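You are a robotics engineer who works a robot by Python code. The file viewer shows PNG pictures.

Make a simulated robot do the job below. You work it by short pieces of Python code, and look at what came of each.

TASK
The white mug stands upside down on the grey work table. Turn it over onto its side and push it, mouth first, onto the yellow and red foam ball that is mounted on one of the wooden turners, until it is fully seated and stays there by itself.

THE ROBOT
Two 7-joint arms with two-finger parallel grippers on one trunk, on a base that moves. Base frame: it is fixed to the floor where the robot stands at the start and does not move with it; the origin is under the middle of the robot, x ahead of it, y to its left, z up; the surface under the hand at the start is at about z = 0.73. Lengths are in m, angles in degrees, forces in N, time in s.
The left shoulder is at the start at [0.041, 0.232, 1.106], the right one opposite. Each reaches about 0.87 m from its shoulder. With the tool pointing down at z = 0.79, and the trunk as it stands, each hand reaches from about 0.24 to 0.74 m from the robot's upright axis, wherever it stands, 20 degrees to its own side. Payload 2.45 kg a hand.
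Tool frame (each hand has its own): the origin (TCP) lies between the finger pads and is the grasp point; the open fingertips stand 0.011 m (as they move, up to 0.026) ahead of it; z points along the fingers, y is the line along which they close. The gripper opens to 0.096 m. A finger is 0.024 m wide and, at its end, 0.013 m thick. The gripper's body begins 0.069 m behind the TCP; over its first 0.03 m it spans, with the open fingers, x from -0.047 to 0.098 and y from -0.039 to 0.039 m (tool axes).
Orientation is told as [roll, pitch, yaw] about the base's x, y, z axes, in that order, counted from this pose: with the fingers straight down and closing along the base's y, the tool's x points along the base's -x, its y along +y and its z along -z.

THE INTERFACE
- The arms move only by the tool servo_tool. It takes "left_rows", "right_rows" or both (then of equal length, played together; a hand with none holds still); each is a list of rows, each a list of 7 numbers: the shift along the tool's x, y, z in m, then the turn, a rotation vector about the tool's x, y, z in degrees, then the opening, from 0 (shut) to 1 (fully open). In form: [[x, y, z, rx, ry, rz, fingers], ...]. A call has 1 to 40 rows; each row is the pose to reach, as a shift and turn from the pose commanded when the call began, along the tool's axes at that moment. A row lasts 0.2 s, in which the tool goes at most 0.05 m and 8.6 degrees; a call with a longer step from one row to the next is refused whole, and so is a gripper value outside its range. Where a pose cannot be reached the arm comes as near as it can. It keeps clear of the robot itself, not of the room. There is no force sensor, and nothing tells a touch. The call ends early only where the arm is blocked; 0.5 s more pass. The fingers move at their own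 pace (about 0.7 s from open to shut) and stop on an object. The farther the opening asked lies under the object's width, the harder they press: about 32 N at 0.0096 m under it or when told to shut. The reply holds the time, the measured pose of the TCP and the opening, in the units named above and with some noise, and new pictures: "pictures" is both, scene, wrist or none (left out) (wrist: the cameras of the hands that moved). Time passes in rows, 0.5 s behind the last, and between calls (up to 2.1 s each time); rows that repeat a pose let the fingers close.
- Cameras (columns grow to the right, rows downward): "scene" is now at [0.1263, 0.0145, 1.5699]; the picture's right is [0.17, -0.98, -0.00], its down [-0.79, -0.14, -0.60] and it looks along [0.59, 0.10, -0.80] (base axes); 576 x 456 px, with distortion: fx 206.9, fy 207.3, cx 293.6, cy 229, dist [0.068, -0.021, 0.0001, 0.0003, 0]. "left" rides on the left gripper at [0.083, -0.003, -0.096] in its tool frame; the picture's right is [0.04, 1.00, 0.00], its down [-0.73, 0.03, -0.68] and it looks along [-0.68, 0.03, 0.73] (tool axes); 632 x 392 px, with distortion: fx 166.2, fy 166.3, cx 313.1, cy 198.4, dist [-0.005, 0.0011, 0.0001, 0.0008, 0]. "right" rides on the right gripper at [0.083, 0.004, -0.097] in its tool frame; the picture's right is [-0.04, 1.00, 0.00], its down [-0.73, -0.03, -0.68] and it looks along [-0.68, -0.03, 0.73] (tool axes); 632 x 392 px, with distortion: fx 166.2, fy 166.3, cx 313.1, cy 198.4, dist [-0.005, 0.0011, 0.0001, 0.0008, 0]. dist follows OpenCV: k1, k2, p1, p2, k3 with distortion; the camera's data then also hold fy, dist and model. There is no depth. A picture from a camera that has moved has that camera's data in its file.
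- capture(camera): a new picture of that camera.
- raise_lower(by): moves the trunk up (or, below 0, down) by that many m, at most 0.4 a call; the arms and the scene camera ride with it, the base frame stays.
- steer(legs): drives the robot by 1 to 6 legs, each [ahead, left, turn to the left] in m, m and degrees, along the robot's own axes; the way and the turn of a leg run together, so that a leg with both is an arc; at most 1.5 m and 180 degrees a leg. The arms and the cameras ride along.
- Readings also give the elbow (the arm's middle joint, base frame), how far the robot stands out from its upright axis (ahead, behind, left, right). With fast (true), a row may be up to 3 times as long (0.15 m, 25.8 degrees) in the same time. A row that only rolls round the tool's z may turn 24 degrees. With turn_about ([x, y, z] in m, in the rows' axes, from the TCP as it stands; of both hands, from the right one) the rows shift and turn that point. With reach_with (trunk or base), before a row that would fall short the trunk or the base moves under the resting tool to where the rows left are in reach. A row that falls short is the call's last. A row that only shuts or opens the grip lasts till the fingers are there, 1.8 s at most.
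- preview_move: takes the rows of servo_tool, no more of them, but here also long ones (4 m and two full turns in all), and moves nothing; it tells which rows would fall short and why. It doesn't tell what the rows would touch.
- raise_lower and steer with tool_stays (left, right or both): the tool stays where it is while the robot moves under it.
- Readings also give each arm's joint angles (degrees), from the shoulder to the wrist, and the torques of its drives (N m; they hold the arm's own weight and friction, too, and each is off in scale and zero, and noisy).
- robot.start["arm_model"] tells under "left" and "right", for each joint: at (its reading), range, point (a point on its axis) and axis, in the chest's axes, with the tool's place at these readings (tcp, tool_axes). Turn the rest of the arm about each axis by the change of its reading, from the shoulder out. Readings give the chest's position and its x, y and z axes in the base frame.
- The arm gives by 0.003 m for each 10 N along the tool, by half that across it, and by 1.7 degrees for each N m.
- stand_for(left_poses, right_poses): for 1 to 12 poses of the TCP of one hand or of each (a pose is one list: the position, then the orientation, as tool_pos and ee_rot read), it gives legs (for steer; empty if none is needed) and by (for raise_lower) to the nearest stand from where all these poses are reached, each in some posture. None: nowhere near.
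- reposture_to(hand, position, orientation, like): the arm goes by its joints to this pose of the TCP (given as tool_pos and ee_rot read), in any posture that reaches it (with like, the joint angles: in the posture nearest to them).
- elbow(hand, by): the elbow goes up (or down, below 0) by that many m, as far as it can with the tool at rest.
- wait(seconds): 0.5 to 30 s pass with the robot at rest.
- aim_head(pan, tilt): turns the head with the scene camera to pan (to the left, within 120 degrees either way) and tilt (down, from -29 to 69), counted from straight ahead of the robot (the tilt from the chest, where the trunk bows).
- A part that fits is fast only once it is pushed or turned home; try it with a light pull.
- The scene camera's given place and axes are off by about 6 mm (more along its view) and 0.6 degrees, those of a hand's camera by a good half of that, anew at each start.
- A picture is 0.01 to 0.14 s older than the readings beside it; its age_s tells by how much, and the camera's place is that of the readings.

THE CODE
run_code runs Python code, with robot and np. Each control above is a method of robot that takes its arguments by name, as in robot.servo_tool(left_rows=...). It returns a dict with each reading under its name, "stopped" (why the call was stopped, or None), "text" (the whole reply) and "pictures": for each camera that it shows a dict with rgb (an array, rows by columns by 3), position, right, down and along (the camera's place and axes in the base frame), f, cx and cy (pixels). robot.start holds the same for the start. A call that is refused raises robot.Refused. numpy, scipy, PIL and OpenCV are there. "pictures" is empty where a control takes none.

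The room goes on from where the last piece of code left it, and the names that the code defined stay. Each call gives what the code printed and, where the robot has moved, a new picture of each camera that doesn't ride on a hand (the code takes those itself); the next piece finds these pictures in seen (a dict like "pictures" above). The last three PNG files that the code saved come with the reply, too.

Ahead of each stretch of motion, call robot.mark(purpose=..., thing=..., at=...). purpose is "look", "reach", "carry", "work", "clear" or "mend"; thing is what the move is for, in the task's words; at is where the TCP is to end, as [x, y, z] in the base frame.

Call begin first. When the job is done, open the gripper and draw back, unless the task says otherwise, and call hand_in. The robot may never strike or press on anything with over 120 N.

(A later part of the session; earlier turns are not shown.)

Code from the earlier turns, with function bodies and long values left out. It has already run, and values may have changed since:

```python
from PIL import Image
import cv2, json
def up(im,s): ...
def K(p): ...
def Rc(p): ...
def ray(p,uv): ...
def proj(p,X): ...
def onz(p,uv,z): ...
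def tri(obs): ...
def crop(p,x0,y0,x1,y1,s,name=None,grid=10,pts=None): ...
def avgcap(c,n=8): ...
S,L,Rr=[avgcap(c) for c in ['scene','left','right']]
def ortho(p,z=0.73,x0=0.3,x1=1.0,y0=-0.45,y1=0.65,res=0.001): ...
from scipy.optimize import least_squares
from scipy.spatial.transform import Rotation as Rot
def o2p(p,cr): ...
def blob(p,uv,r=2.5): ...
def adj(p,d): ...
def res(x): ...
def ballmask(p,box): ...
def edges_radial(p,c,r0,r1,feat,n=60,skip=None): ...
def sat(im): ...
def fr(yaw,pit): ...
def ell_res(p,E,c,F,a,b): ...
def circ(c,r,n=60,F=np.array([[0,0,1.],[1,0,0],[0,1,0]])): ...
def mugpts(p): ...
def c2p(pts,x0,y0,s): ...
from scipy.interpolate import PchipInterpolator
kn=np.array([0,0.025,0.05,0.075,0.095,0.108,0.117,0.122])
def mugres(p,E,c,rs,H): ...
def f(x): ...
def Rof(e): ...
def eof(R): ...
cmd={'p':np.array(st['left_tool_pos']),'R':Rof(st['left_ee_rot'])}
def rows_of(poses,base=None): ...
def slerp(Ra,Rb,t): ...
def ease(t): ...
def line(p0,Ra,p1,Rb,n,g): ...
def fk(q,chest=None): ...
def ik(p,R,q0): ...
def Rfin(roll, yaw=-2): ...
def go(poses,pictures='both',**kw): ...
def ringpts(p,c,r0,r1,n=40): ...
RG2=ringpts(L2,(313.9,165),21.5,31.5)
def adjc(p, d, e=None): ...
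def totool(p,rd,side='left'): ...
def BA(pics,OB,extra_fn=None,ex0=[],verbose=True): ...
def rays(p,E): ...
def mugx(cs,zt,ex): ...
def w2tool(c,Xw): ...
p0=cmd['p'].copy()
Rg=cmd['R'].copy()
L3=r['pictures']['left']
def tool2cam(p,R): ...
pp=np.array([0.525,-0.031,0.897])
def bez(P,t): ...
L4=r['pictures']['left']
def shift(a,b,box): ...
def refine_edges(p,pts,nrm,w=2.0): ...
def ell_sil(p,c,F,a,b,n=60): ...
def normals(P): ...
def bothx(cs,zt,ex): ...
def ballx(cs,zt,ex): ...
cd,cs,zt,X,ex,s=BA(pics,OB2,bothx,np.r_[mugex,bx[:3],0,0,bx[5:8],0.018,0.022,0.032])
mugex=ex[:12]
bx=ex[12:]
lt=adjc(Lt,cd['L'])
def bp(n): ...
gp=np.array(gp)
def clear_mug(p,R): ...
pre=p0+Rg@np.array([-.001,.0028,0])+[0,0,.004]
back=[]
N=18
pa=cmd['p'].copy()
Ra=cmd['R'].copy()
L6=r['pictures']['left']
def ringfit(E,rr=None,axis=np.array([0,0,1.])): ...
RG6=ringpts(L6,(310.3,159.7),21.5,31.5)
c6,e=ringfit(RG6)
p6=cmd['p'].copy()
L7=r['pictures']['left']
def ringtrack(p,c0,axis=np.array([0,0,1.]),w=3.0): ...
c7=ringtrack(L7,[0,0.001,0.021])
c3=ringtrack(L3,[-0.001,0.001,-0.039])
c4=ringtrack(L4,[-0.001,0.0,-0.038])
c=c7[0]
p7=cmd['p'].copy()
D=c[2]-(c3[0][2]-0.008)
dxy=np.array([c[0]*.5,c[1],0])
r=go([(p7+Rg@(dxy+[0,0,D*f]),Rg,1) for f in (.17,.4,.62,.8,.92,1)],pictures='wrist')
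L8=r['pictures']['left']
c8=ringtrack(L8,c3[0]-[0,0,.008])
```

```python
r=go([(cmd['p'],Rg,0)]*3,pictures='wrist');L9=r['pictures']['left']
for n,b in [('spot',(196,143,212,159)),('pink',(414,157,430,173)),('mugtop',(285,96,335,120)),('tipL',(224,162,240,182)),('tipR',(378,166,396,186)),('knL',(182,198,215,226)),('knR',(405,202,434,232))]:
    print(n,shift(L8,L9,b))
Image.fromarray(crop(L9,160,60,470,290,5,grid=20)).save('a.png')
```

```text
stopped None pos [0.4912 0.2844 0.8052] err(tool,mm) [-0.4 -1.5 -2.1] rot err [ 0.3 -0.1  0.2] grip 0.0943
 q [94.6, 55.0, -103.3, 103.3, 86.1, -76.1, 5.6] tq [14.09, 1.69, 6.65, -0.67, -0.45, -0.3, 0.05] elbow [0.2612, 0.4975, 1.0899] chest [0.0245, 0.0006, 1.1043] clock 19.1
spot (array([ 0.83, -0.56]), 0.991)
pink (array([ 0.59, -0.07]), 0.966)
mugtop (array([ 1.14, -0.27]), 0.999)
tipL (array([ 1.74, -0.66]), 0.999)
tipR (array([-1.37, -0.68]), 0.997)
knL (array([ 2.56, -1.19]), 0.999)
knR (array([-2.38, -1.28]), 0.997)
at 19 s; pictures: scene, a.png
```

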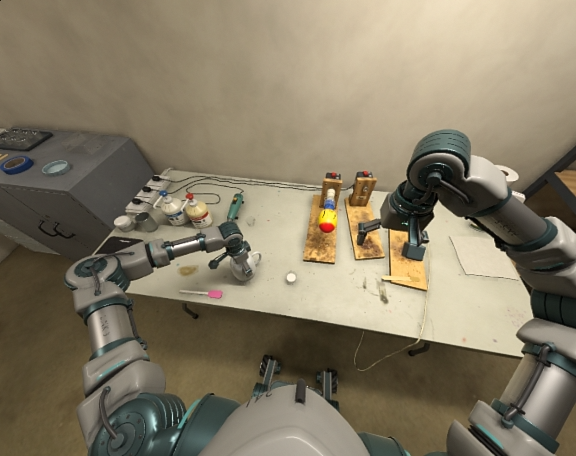

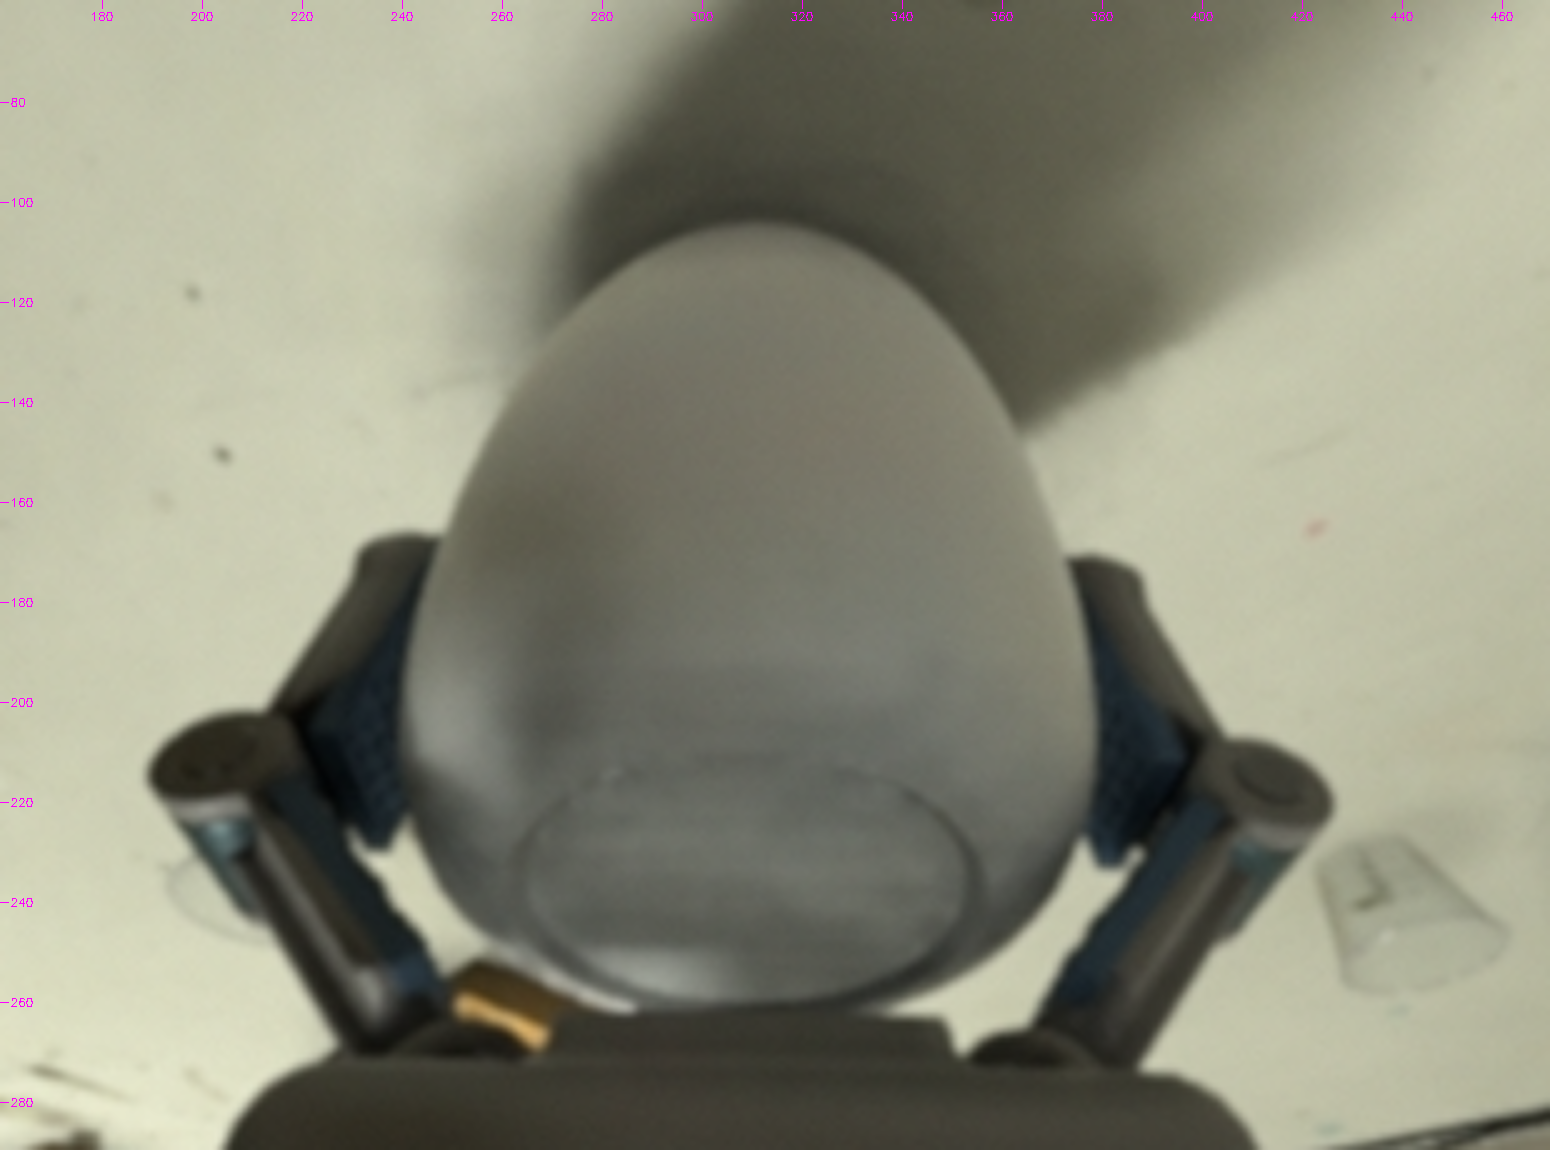

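```python
p9=cmd['p'].copy()
robot.mark(purpose='carry',thing='white mug',at=[float(v) for v in pp])
r=go([(p9+[0,0,z],Rg,0) for z in (.002,.006,.012)],pictures='wrist');L10=r['pictures']['left']
for n,b in [('spot',(196,143,212,159)),('pink',(414,157,430,173)),('mugtop',(285,96,335,120)),('ringR',(340,215,362,250)),('knL',(182,198,215,226)),('knR',(405,202,434,232))]:
    try: print(n,shift(L9,L10,b))
    except Exception as e: print(n,'fail')
Image.fromarray(crop(L10,160,60,470,290,5,grid=20)).save('a.png')
```

```text
stopped None pos [0.4908 0.287  0.8166] err(tool,mm) [ 1.7  0.1 -1.5] rot err [0.  0.  0.2] grip 0.0943
 q [95.7, 55.5, -102.6, 104.0, 86.5, -77.5, 5.8] tq [16.61, 0.78, 9.02, -0.65, 0.02, -0.08, -0.06] elbow [0.2587, 0.497, 1.0962] chest [0.0258, 0.0011, 1.1032] clock 20.1
spot fail
pink fail
mugtop (array([ 0.11, -0.46]), 0.993)
ringR (array([-0.42,  0.32]), 0.949)
knL (array([ 0.07, -0.05]), 1.0)
knR (array([0.07, 0.1 ]), 0.99)
at 20 s; pictures: scene, a.png
```

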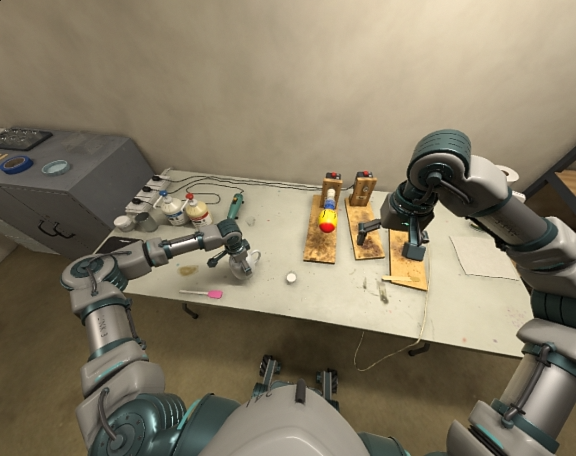

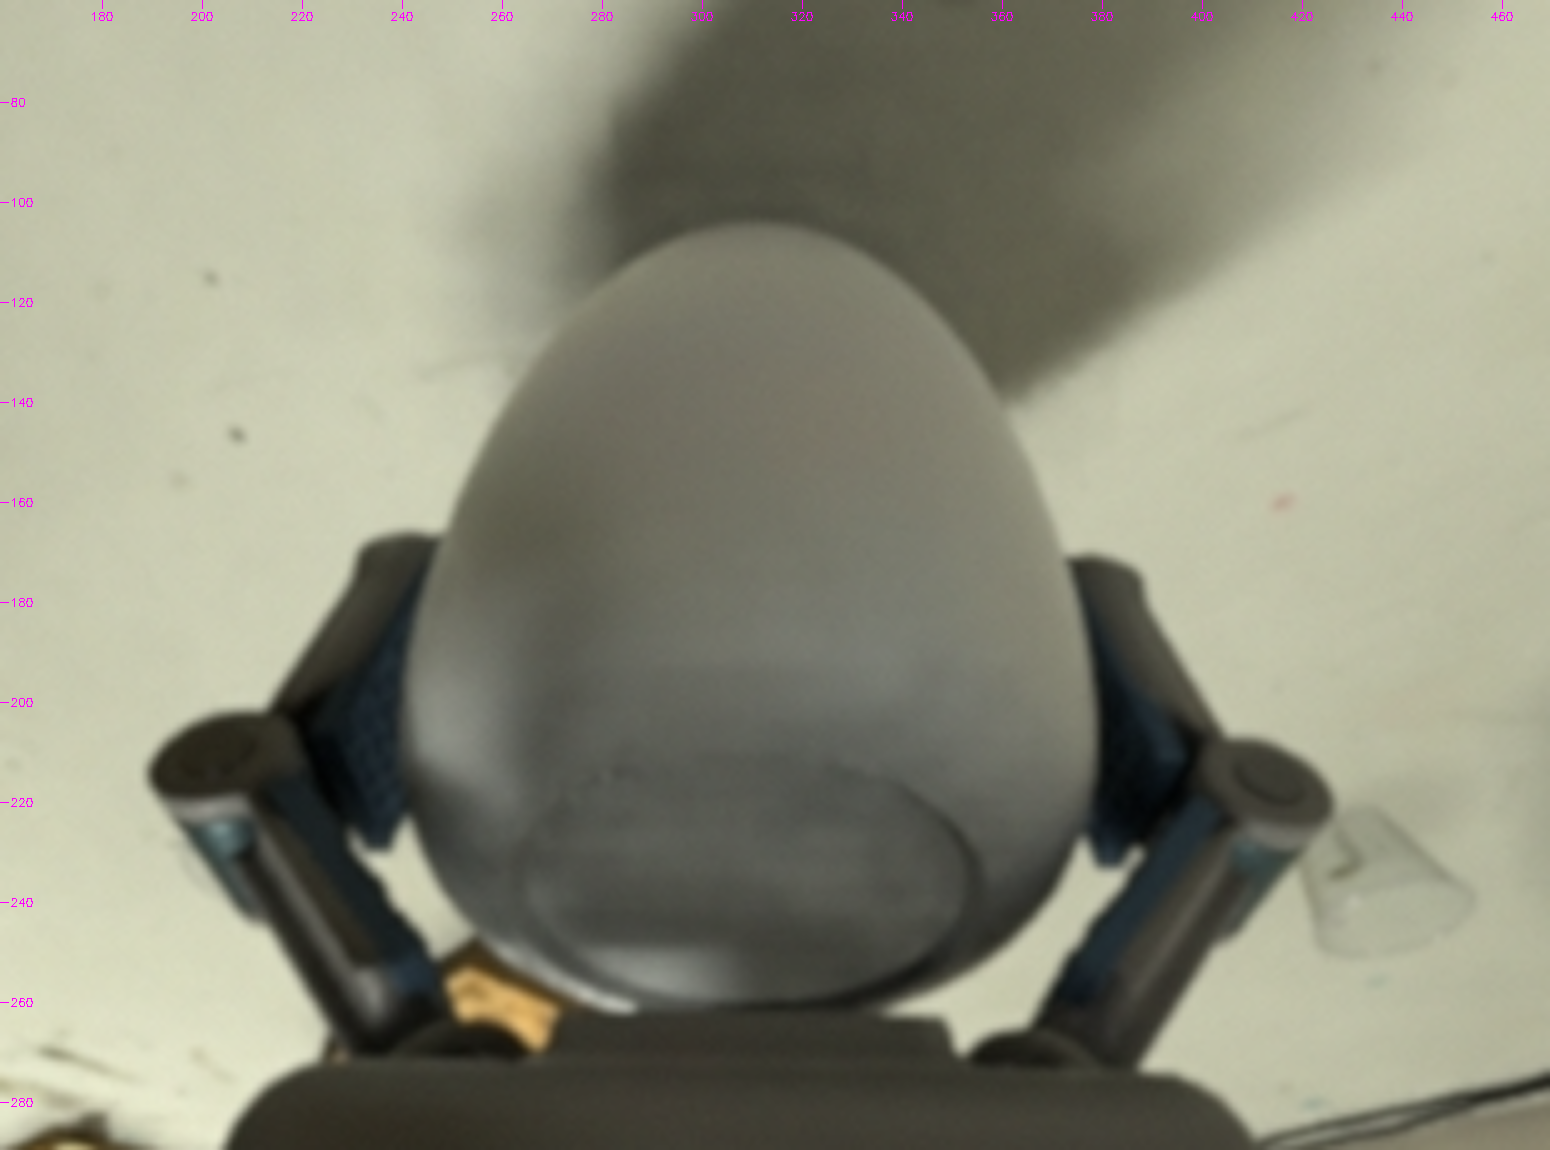

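```python
L11=robot.capture(camera='left')['pictures']['left']
for n,b in [('mugtop',(285,96,335,120)),('ringR',(340,215,362,250)),('sideL',(236,190,262,240)),('knL',(182,198,215,226))]:
    print(n,shift(L10,L11,b))
print(L10['age_s'],L11['age_s'])
Rf=Rfin(0,-0.8);Rf=Rot.from_euler('y',0.4,degrees=True).as_matrix()@Rf
print(Rf[:,2],fr(*bx[3:5])[0])
bc=bx[:3];pp=bc-Rf[:,2]*0.160+np.array([0,0.0008,-0.0015]);print(pp)
pg=cmd['p'].copy();N=22;carry=[]
for t in np.arange(1,N+1)/N:
    s_=ease(t);u=np.clip((s_-0.02)/0.96,0,1)
    carry.append((bez([pg,pg+[0,-0.01,.07],[0.48,0.02,0.90],pp],s_),slerp(Rg,Rf,u),0))
for k,(p,R,g) in enumerate(carry):
    M=p+np.vstack([circ([0,0,0.073],0.043),circ([0,0,0.02],0.048),[[-.09,0,.05],[-.09,0,.0]]])@R.T
    dcup=np.min(np.hypot(np.maximum(np.linalg.norm(M[:,:2]-[0.49,0.084],axis=1)-.03,0),np.maximum(M[:,2]-.78,0)))
    print(k,p.round(3),'low',M[:,2].min().round(3),'cup',dcup.round(3),'ball',(np.linalg.norm(M-(bc-[.018,0,0]),axis=1).min()-.04).round(3),np.degrees(Rot.from_matrix((carry[k-1][1] if k else Rg).T@R).magnitude()).round(1))
print(robot.preview_move(left_rows=[[float(v) for v in x] for x in rows_of(carry)])['text'])
```

```text
mugtop (array([ 0.01, -0.01]), 0.999)
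ringR (array([-0.02,  0.02]), 0.998)
sideL (array([-0.01, -0.02]), 1.0)
knL (array([ 0.01, -0.01]), 1.0)
0.056 0.056
[ 0.99987816 -0.01396218 -0.00698058] [ 0.99982042 -0.01726157 -0.00782026]
[ 0.54270698 -0.02956732  0.89731324]
0 [0.492 0.285 0.82 ] low 0.747 cup 0.124 ball 0.256 0.6
1 [0.492 0.282 0.827] low 0.751 cup 0.122 ball 0.251 3.2
2 [0.492 0.277 0.833] low 0.756 cup 0.118 ball 0.244 3.8
3 [0.492 0.269 0.84 ] low 0.761 cup 0.113 ball 0.235 4.2
4 [0.491 0.259 0.848] low 0.766 cup 0.106 ball 0.225 4.6
5 [0.491 0.246 0.855] low 0.772 cup 0.098 ball 0.212 5.0
6 [0.491 0.23  0.862] low 0.777 cup 0.086 ball 0.198 5.3
7 [0.491 0.211 0.868] low 0.783 cup 0.072 ball 0.182 5.5
8 [0.492 0.19  0.874] low 0.789 cup 0.057 ball 0.162 5.7
9 [0.492 0.167 0.879] low 0.795 cup 0.045 ball 0.142 5.8
10 [0.494 0.143 0.883] low 0.802 cup 0.036 ball 0.122 5.9
11 [0.496 0.119 0.887] low 0.808 cup 0.034 ball 0.105 5.9
12 [0.498 0.094 0.89 ] low 0.814 cup 0.038 ball 0.091 5.8
13 [0.502 0.071 0.893] low 0.82 cup 0.047 ball 0.082 5.7
14 [0.506 0.05  0.895] low 0.826 cup 0.059 ball 0.074 5.5
15 [0.51  0.031 0.896] low 0.832 cup 0.068 ball 0.061 5.3
16 [0.516 0.014 0.897] low 0.837 cup 0.075 ball 0.051 5.0
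17 [0.521 0.001 0.897] low 0.842 cup 0.084 ball 0.046 4.6
18 [ 0.527 -0.011  0.898] low 0.846 cup 0.093 ball 0.043 4.2
19 [ 0.533 -0.019  0.898] low 0.848 cup 0.102 ball 0.042 3.8
20 [ 0.538 -0.025  0.897] low 0.849 cup 0.109 ball 0.042 3.2
21 [ 0.543 -0.03   0.897] low 0.849 cup 0.114 ball 0.04 0.6
every row is in reach
at 20 s; pictures: scene
```

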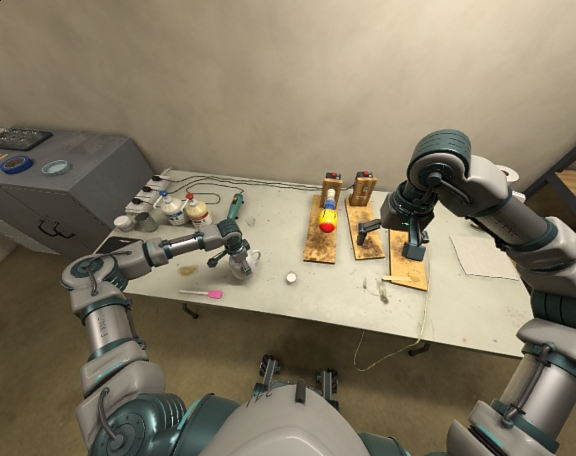

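```python
w=robot.wait(seconds=1.0);L12=robot.capture(camera='left')['pictures']['left'];print(w['left_grip_width'],w['clock'])
sh=[]
for n,b in [('mugtop',(285,96,335,120)),('ringR',(340,215,362,250)),('sideL',(236,190,262,240)),('knL',(182,198,215,226))]:
    s_=shift(L10,L12,b);print(n,s_);sh.append(abs(s_[0]).max())
if max(sh)<0.35:
    robot.mark(purpose='carry',thing='white mug',at=[float(v) for v in pp])
    r=go(carry);rd13=r;L13=avgcap('left',4);S13=avgcap('scene',4);R13=avgcap('right',4)
    Image.fromarray(crop(L13,160,50,470,290,5,grid=20)).save('a.png')
    Image.fromarray(np.hstack([crop(S13,290,165,370,285,9),crop(R13,310,120,410,240,9)])).save('c.png')
```

```text
0.0943 21.1
mugtop (array([-0.  , -0.02]), 0.999)
ringR (array([0.01, 0.03]), 0.994)
sideL (array([ 0.02, -0.02]), 1.0)
knL (array([ 0.01, -0.01]), 1.0)
stopped None pos [ 0.5416 -0.0304  0.8979] err(tool,mm) [-0.8  0.6 -1.1] rot err [ 0.4  -0.1  -0.09] grip 0.0943
 q [97.6, 2.1, -127.9, 108.2, -0.1, -104.5, 38.0] tq [18.29, 1.6, 7.27, -1.06, -1.63, -1.31, 0.0] elbow [0.3861, 0.2196, 1.0949] chest [0.0256, -0.0021, 1.1047] clock 26.6
left [0. 0. 0.]
scene [0. 0. 0.]
right [0. 0. 0.]
at 27 s; pictures: scene, a.png, c.png
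```

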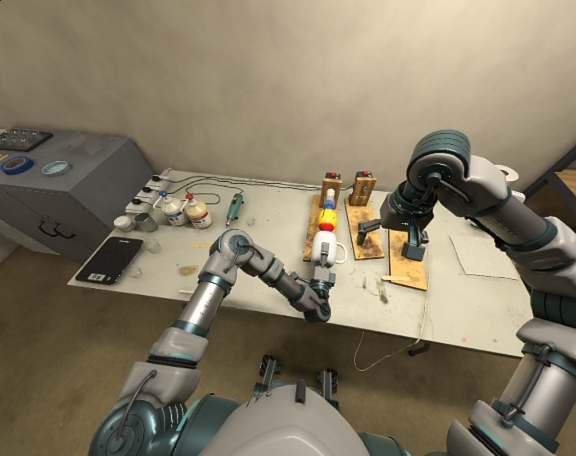

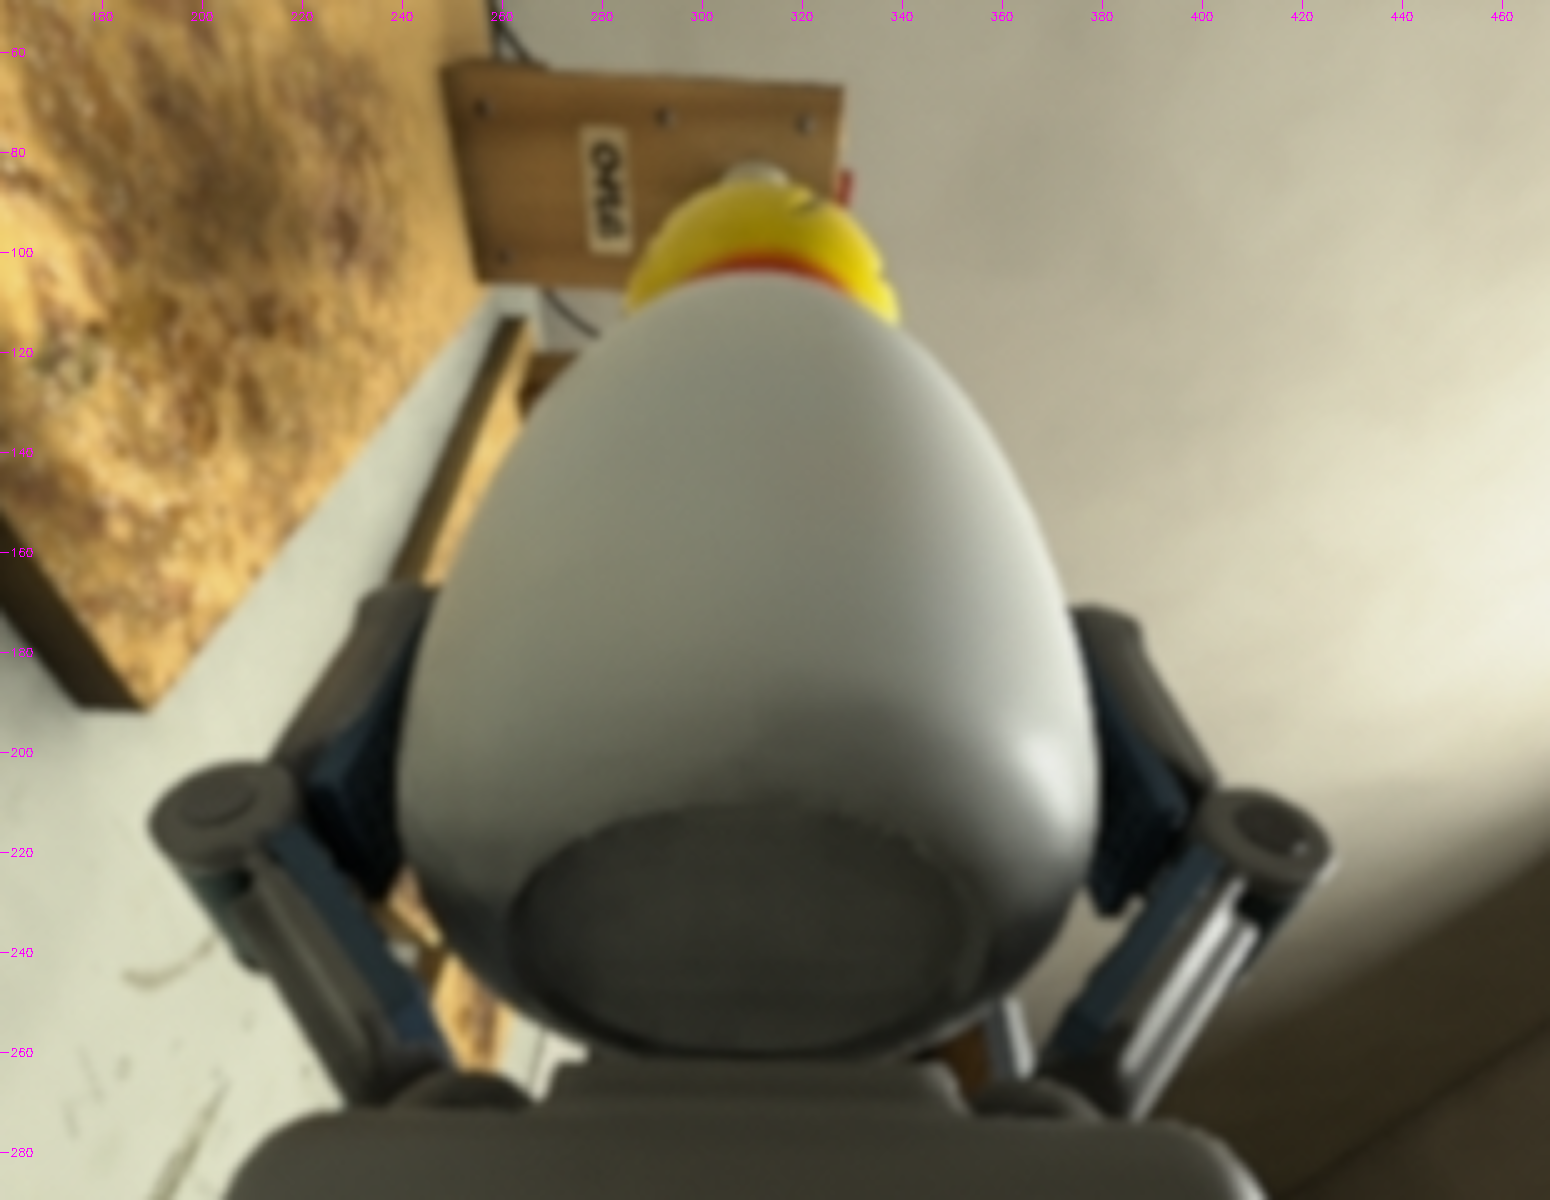

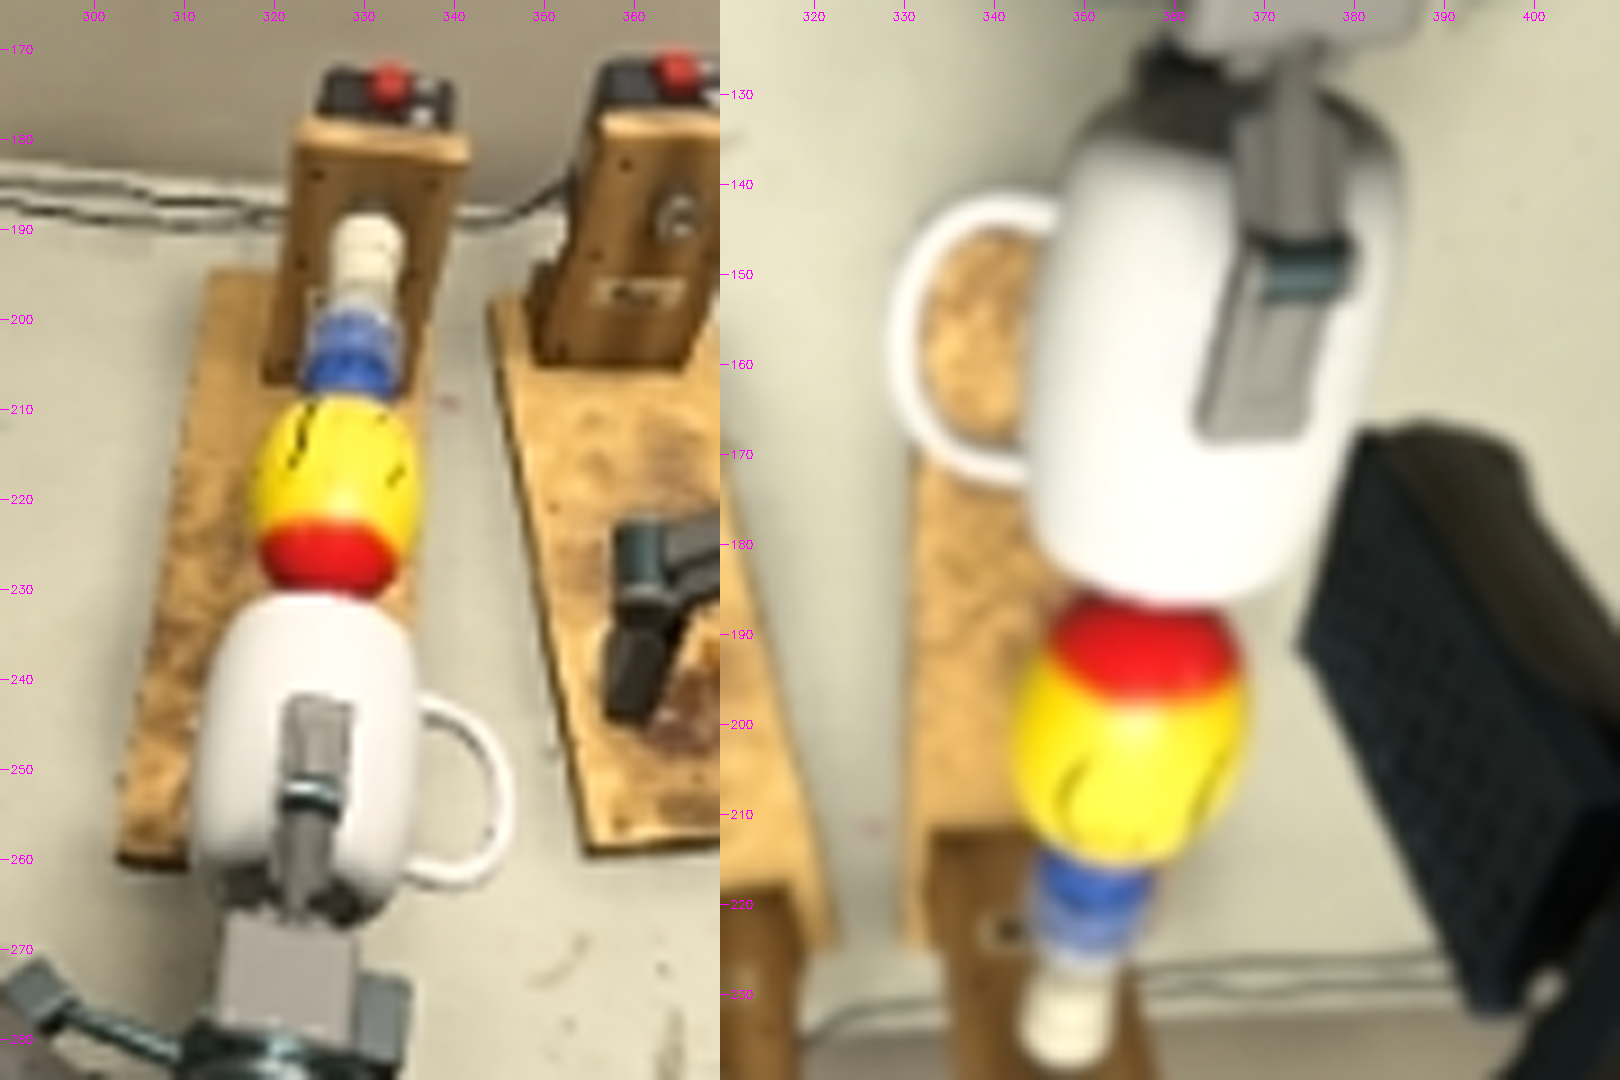

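```python
prof=PchipInterpolator(kn,mugex[4:]);HM=mugex[2]
def rev_res(p,E,rim,ax):
    # ax points from base to mouth; signed distance of each ray from the mug's outline
    o,d=rays(p,E);zz=np.linspace(0,0.122,123);r_=prof(zz);C=rim-ax*(zz*HM/0.122)[:,None]
    t=((C-o)@ax)[None]/(d@ax)[:,None];Q=o+d[:,None]*t[...,None]
    return np.min(np.linalg.norm(Q-C[None],axis=2)-r_,1)
M13=c2p([(760,269),(700,279),(630,316),(580,355),(520,425),(470,510),(440,590),(410,690),(398,800),(412,890),(460,975),(530,1025),(820,280),(900,325),(960,390),(1020,490),(1065,600),(1092,710),(1101,800),(1086,890),(1040,970)],160,50,5)
def snap(p,E,w=1.5):
    c=E.mean(0);n=E-c;n/=np.linalg.norm(n,axis=1)[:,None];return refine_edges(p,E,n,w)
M13=snap(L13,M13)
B13=snap(L13,c2p([(630,295),(655,243),(690,206),(730,186),(790,185),(850,222),(875,260),(897,310)],160,50,5))
RD13=c2p([(700,272),(730,258),(765,253),(800,258),(835,278)],160,50,5)
def f(x):
    ax=np.array([x[3],x[4],1]);ax/=np.linalg.norm(ax);return np.r_[rev_res(lt,M13,x[:3],ax)*1000/.4,(x[2]-0.0735)/.002,x[3]/.03,x[4]/.03]
s=least_squares(f,[0,0,0.0735,0,0],loss='soft_l1',x_scale=1e-3,diff_step=None);mt=s.x;print('mug rim in tool',mt.round(4),s.fun.round(1))
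def ballfit_tool(EBp,REDp,z0):
    F=np.array([[0,0,1.],[1,0,0],[0,1,0]]);a,b,h=bx[5:8];s_=np.array([a,b,b])
    def f(c):
        o,d=rays(lt,EBp);o2=F@(o-c)/s_;d2=d@F.T/s_;d2/=np.linalg.norm(d2,axis=1)[:,None];out=list((np.linalg.norm(np.cross(o2,d2),axis=1)-1)*b/.0005)
        if REDp is not None:
            o,d=rays(lt,REDp);c2=c-F[0]*h;Q=o+d*((c2-o)@F[0]/(d@F[0]))[:,None];out+=list((np.linalg.norm(Q-c2,axis=1)-bx[10])/.0007)
        return out+[(c[2]-z0)/.002]
    s=least_squares(f,[0,0,z0],loss='soft_l1',x_scale=1e-3);return s.x,s.fun.round(1)
print('ball in tool',ballfit_tool(B13,RD13,0.160))
# overhead views: register on the turner, then fit the mug
print('S',shift(S,S13,(316,168,345,210)),shift(S,S13,(318,208,338,228)),'R',shift(Rr,R13,(333,190,372,256)))
def shifted(c,sv): q=dict(c);q['cx']=c['cx']+sv[0];q['cy']=c['cy']+sv[1];return q
Sx=shifted(cs['S'],shift(S,S13,(318,208,338,228))[0]);Rx=shifted(cs['R'],shift(Rr,R13,(340,190,370,222))[0])
MS13=c2p([(320,590),(270,600),(228,640),(205,720),(193,800),(193,860),(370,602),(405,640),(420,750),(418,810)],290,165,9)
MR13=c2p([(440,605),(380,590),(330,550),(306,440),(314,340),(326,270),(500,598),(570,562),(610,490),(655,340),(680,210)],310,120,9)
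axw=cmd['R'][:,2]
def f(x): return np.r_[rev_res(Sx,MS13,x[:3],axw)/.0012,rev_res(Rx,MR13,x[:3],axw)/.001,(x[2]-0.8983)/.0015]
s=least_squares(f,cmd['p']+axw*0.0735,loss='soft_l1',x_scale=1e-3);print('rim world',s.x,'ball from rim, tool axes',cmd['R'].T@(bc-s.x),s.fun.round(1))
crop(L13,230,70,390,270,6,'a.png',pts=[((255,0,0),M13),((0,255,255),B13),((0,0,255),RD13)]);
```

```text
mug rim in tool [-0.0009  0.0005  0.0748 -0.021   0.0057] [ 1.   0.4 -2.4 -2.4  0.9 -0.1 -0.1  0.3  0.1 -1.   0.5  0.4  0.4 -1.
 -0.4 -0.1  0.3  0.3 -0.6  0.7 -0.7  0.2]
ball in tool (array([0.00153518, 0.00024592, 0.16059563]), array([-0.2,  0.3,  0. , -1.3, -1.2,  0.6, -0.5, -0.1,  0.3,  0.9,  0.8,
        0.3]))
S (array([-0.32, -0.24]), 0.98) (array([-0.47, -0.15]), 0.954) R (array([0.46, 0.24]), 0.997)
rim world [ 0.61904039 -0.03196777  0.89765685] ball from rim, tool axes [0.00053443 0.00062345 0.08364547] [ 0.8 -1.5 -1.6 -2.3 -1.   0.4  0.9 -1.3 -1.3  0.2  0.8  0.6 -1.3 -2.7
 -2.9 -3.1 -1.4 -0.  -1.6 -1.6 -0.  -0.4]
at 27 s; pictures: a.png
```

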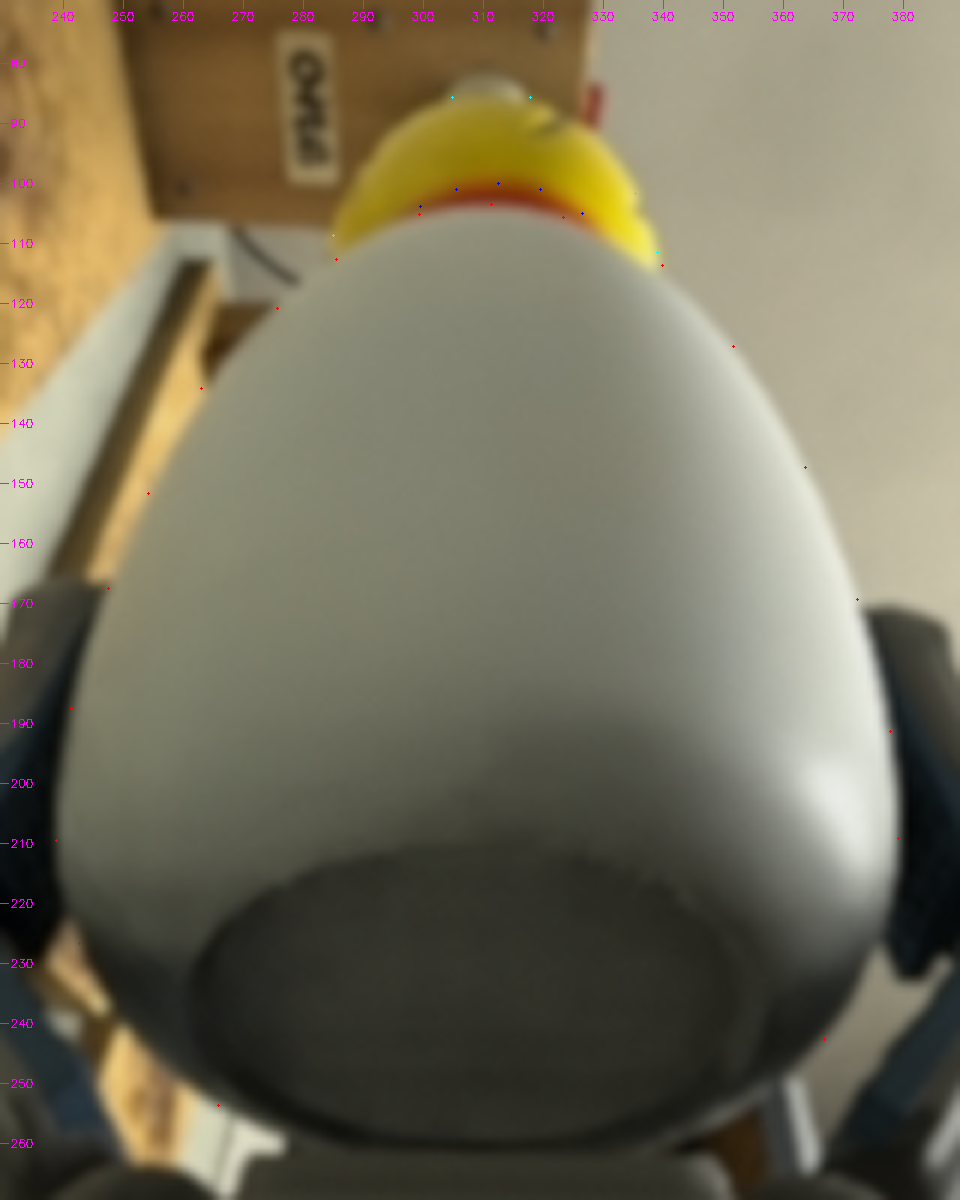

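```python
pA=cmd['p'].copy()+cmd['R']@np.array([0.001,0,0]);RA=cmd['R'].copy();axw=RA[:,2].copy()
def push(ds,g=0,pictures='wrist'): return go([(pA+axw*d,RA,g) for d in ds],pictures=pictures)
def look(tag=''):
    l=avgcap('left',3);s_=avgcap('scene',3);r_=avgcap('right',3)
    try:
        print('turner S',shift(S13,s_,(316,168,345,200)),'ref S',shift(S13,s_,(350,168,378,208)),'turner R',shift(R13,r_,(333,226,362,256)),'ref R',shift(R13,r_,(295,222,322,260)))
        print('mug in grip',shift(L13,l,(258,205,362,258)),shift(L13,l,(234,185,250,225)),shift(L13,l,(368,185,386,225)))
    except Exception as e: print(e)
    Image.fromarray(crop(l,160,50,470,290,4,grid=20)).save('a.png')
    Image.fromarray(np.hstack([crop(s_,290,165,370,285,9),crop(r_,310,140,410,260,9)])).save('c.png')
    return l,s_,r_
robot.mark(purpose='work',thing='white mug onto the foam ball',at=[float(v) for v in pA+axw*0.142])
r=push([.008,.021,.035,.048,.059,.068,.076,.083,.089,.094]);V14=look()
```

```text
stopped None pos [ 0.6358 -0.031   0.8976] err(tool,mm) [-1.1  0.9 -0.9] rot err [ 0.4  -0.1  -0.09] grip 0.0943
 q [95.4, 4.1, -125.0, 91.5, -2.8, -87.4, 35.2] tq [20.31, 0.68, 7.9, -2.29, -1.62, -1.24, -0.05] elbow [0.3861, 0.235, 1.0841] chest [0.0259, -0.0015, 1.1065] clock 29.1
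left [0. 0. 0.]
scene [0. 0. 0.]
right [0. 0. 0.]
turner S (array([-0.06,  0.11]), 0.995) ref S (array([-0.08,  0.1 ]), 0.994) turner R (array([-0.02, -0.09]), 0.999) ref R (array([ 0.02, -0.09]), 0.999)
mug in grip (array([-0.66,  0.12]), 0.955) (array([0.08, 0.23]), 0.998) (array([-0.05,  1.1 ]), 0.997)
at 29 s; pictures: scene, a.png, c.png
```

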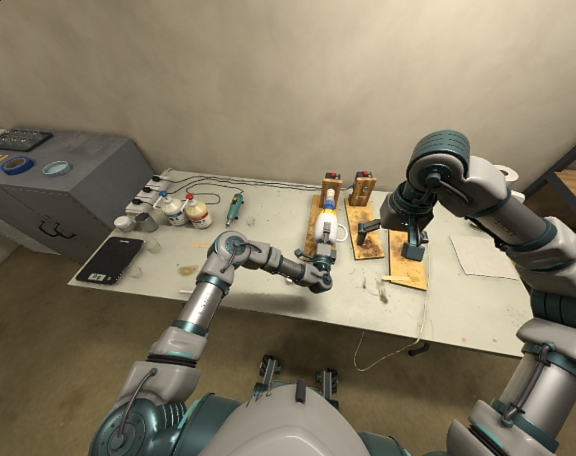

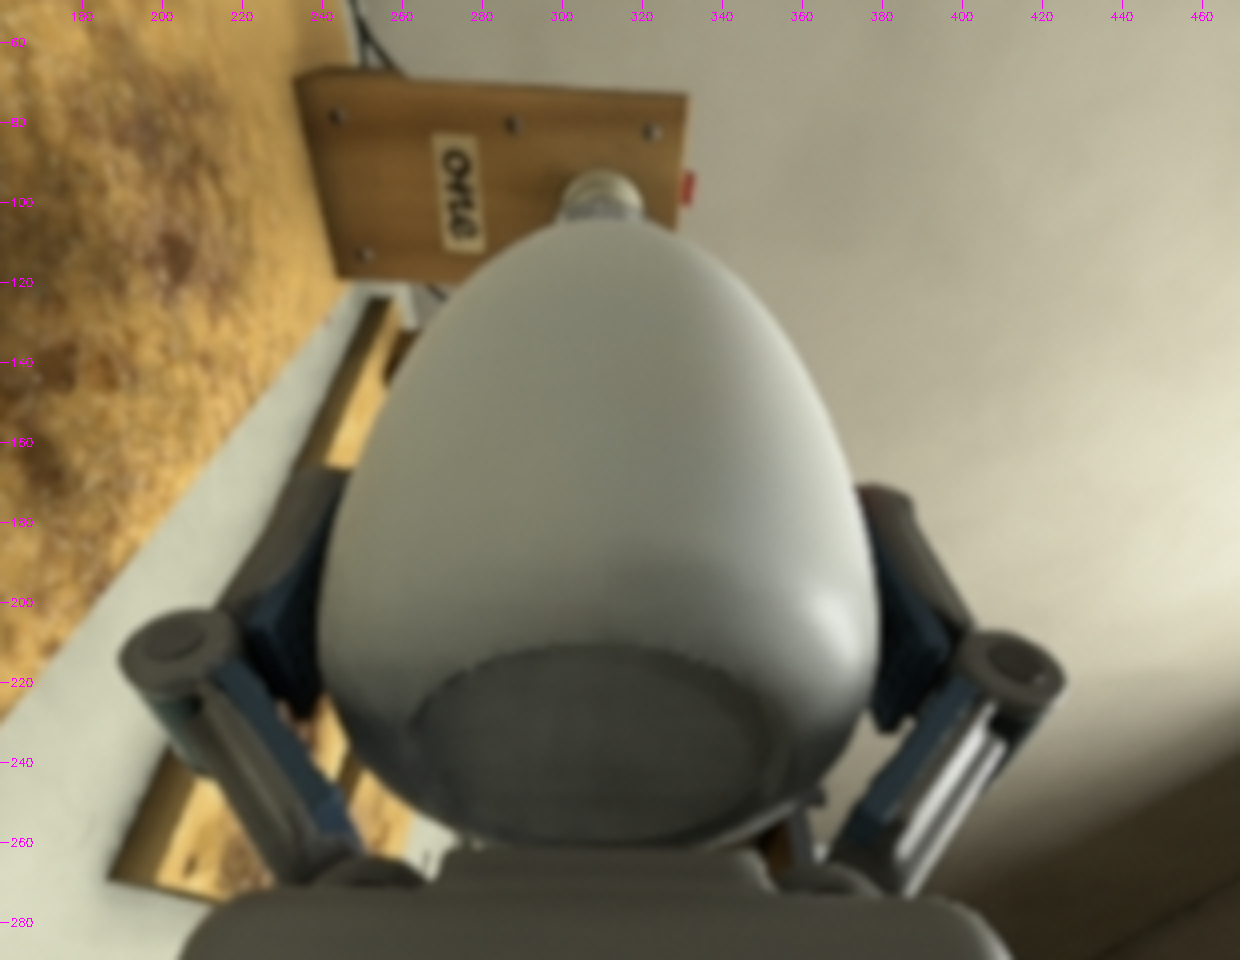

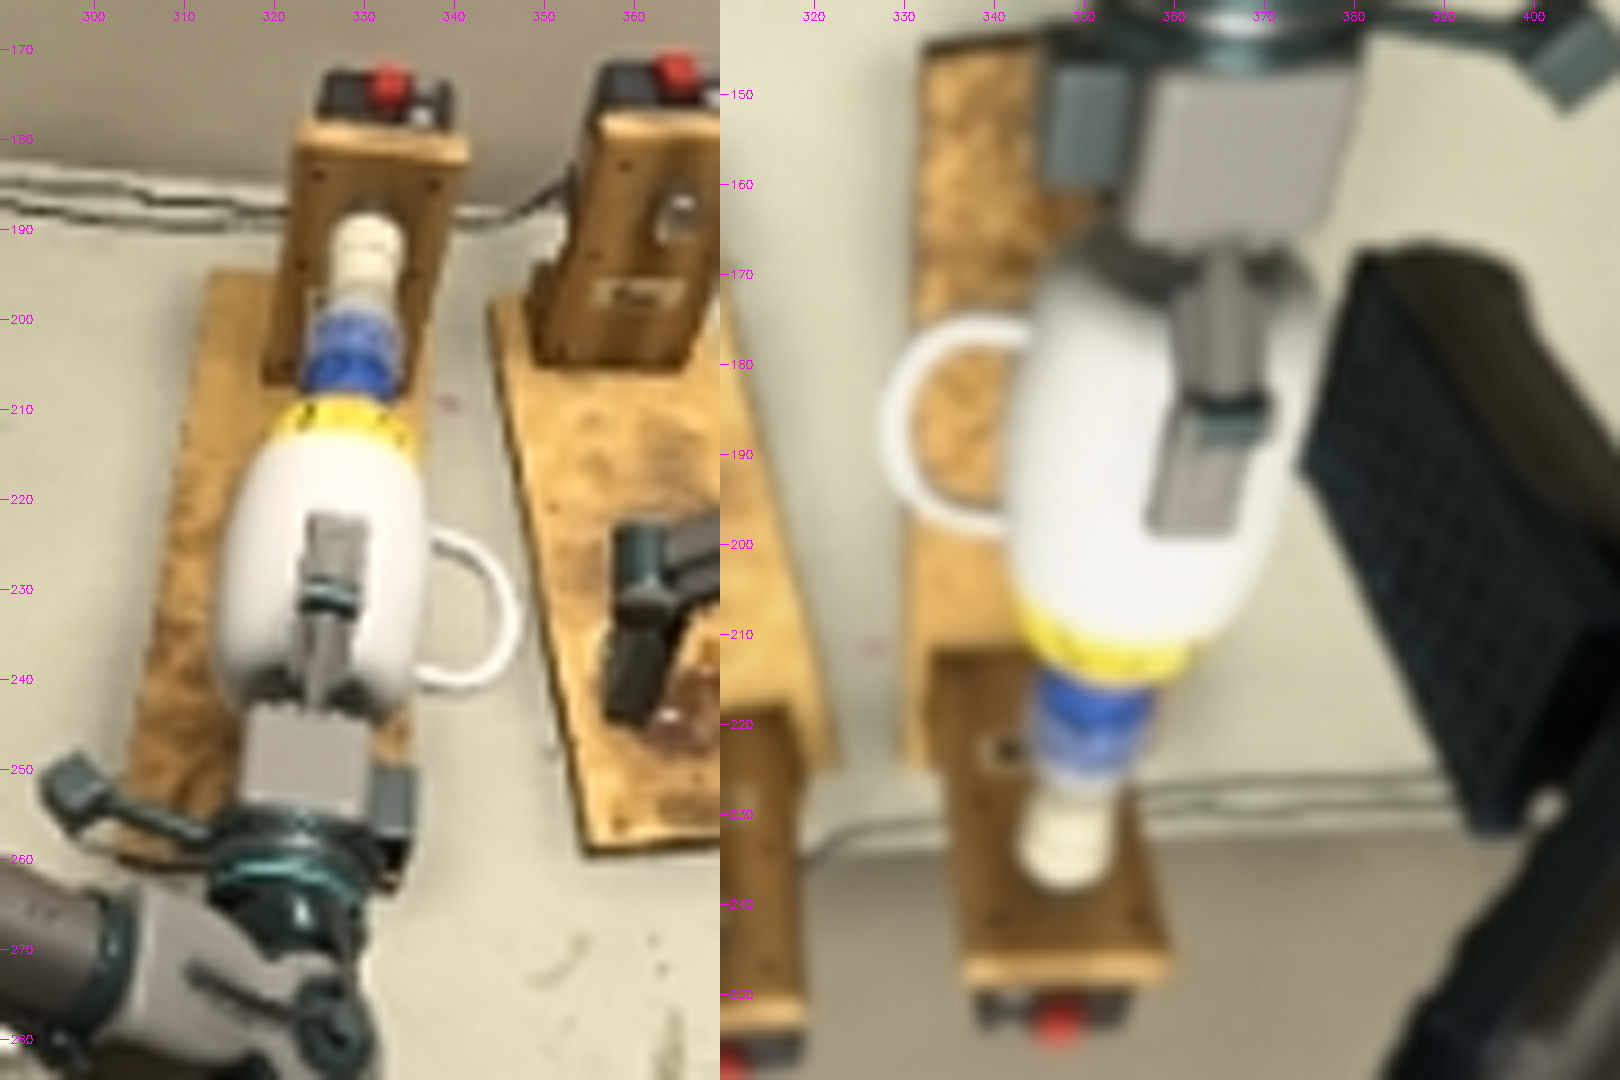

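```python
r=push([.099,.105,.111,.117,.122,.127,.131]);V15=look()
```

```text
stopped None pos [ 0.6707 -0.0321  0.8976] err(tool,mm) [-1.7  1.2 -3. ] rot err [ 1.3  -0.2   0.01] grip 0.0943
 q [94.7, 3.5, -123.8, 84.0, -2.4, -80.1, 34.2] tq [21.78, 2.67, 7.3, -3.82, -1.8, -1.31, -0.09] elbow [0.3857, 0.2299, 1.0834] chest [0.0255, -0.0016, 1.1066] clock 30.8
left [0. 0. 0.]
scene [0. 0. 0.]
right [0. 0. 0.]
turner S (array([ 0.34, -2.6 ]), 0.913) ref S (array([-0.13,  0.14]), 0.992) turner R (array([-0.52,  2.68]), 0.978) ref R (array([ 0.07, -0.07]), 0.998)
mug in grip (array([-0.92,  0.19]), 0.908) (array([ 0.34, -0.7 ]), 0.996) (array([-0.05,  1.96]), 0.993)
at 31 s; pictures: scene, a.png, c.png
```

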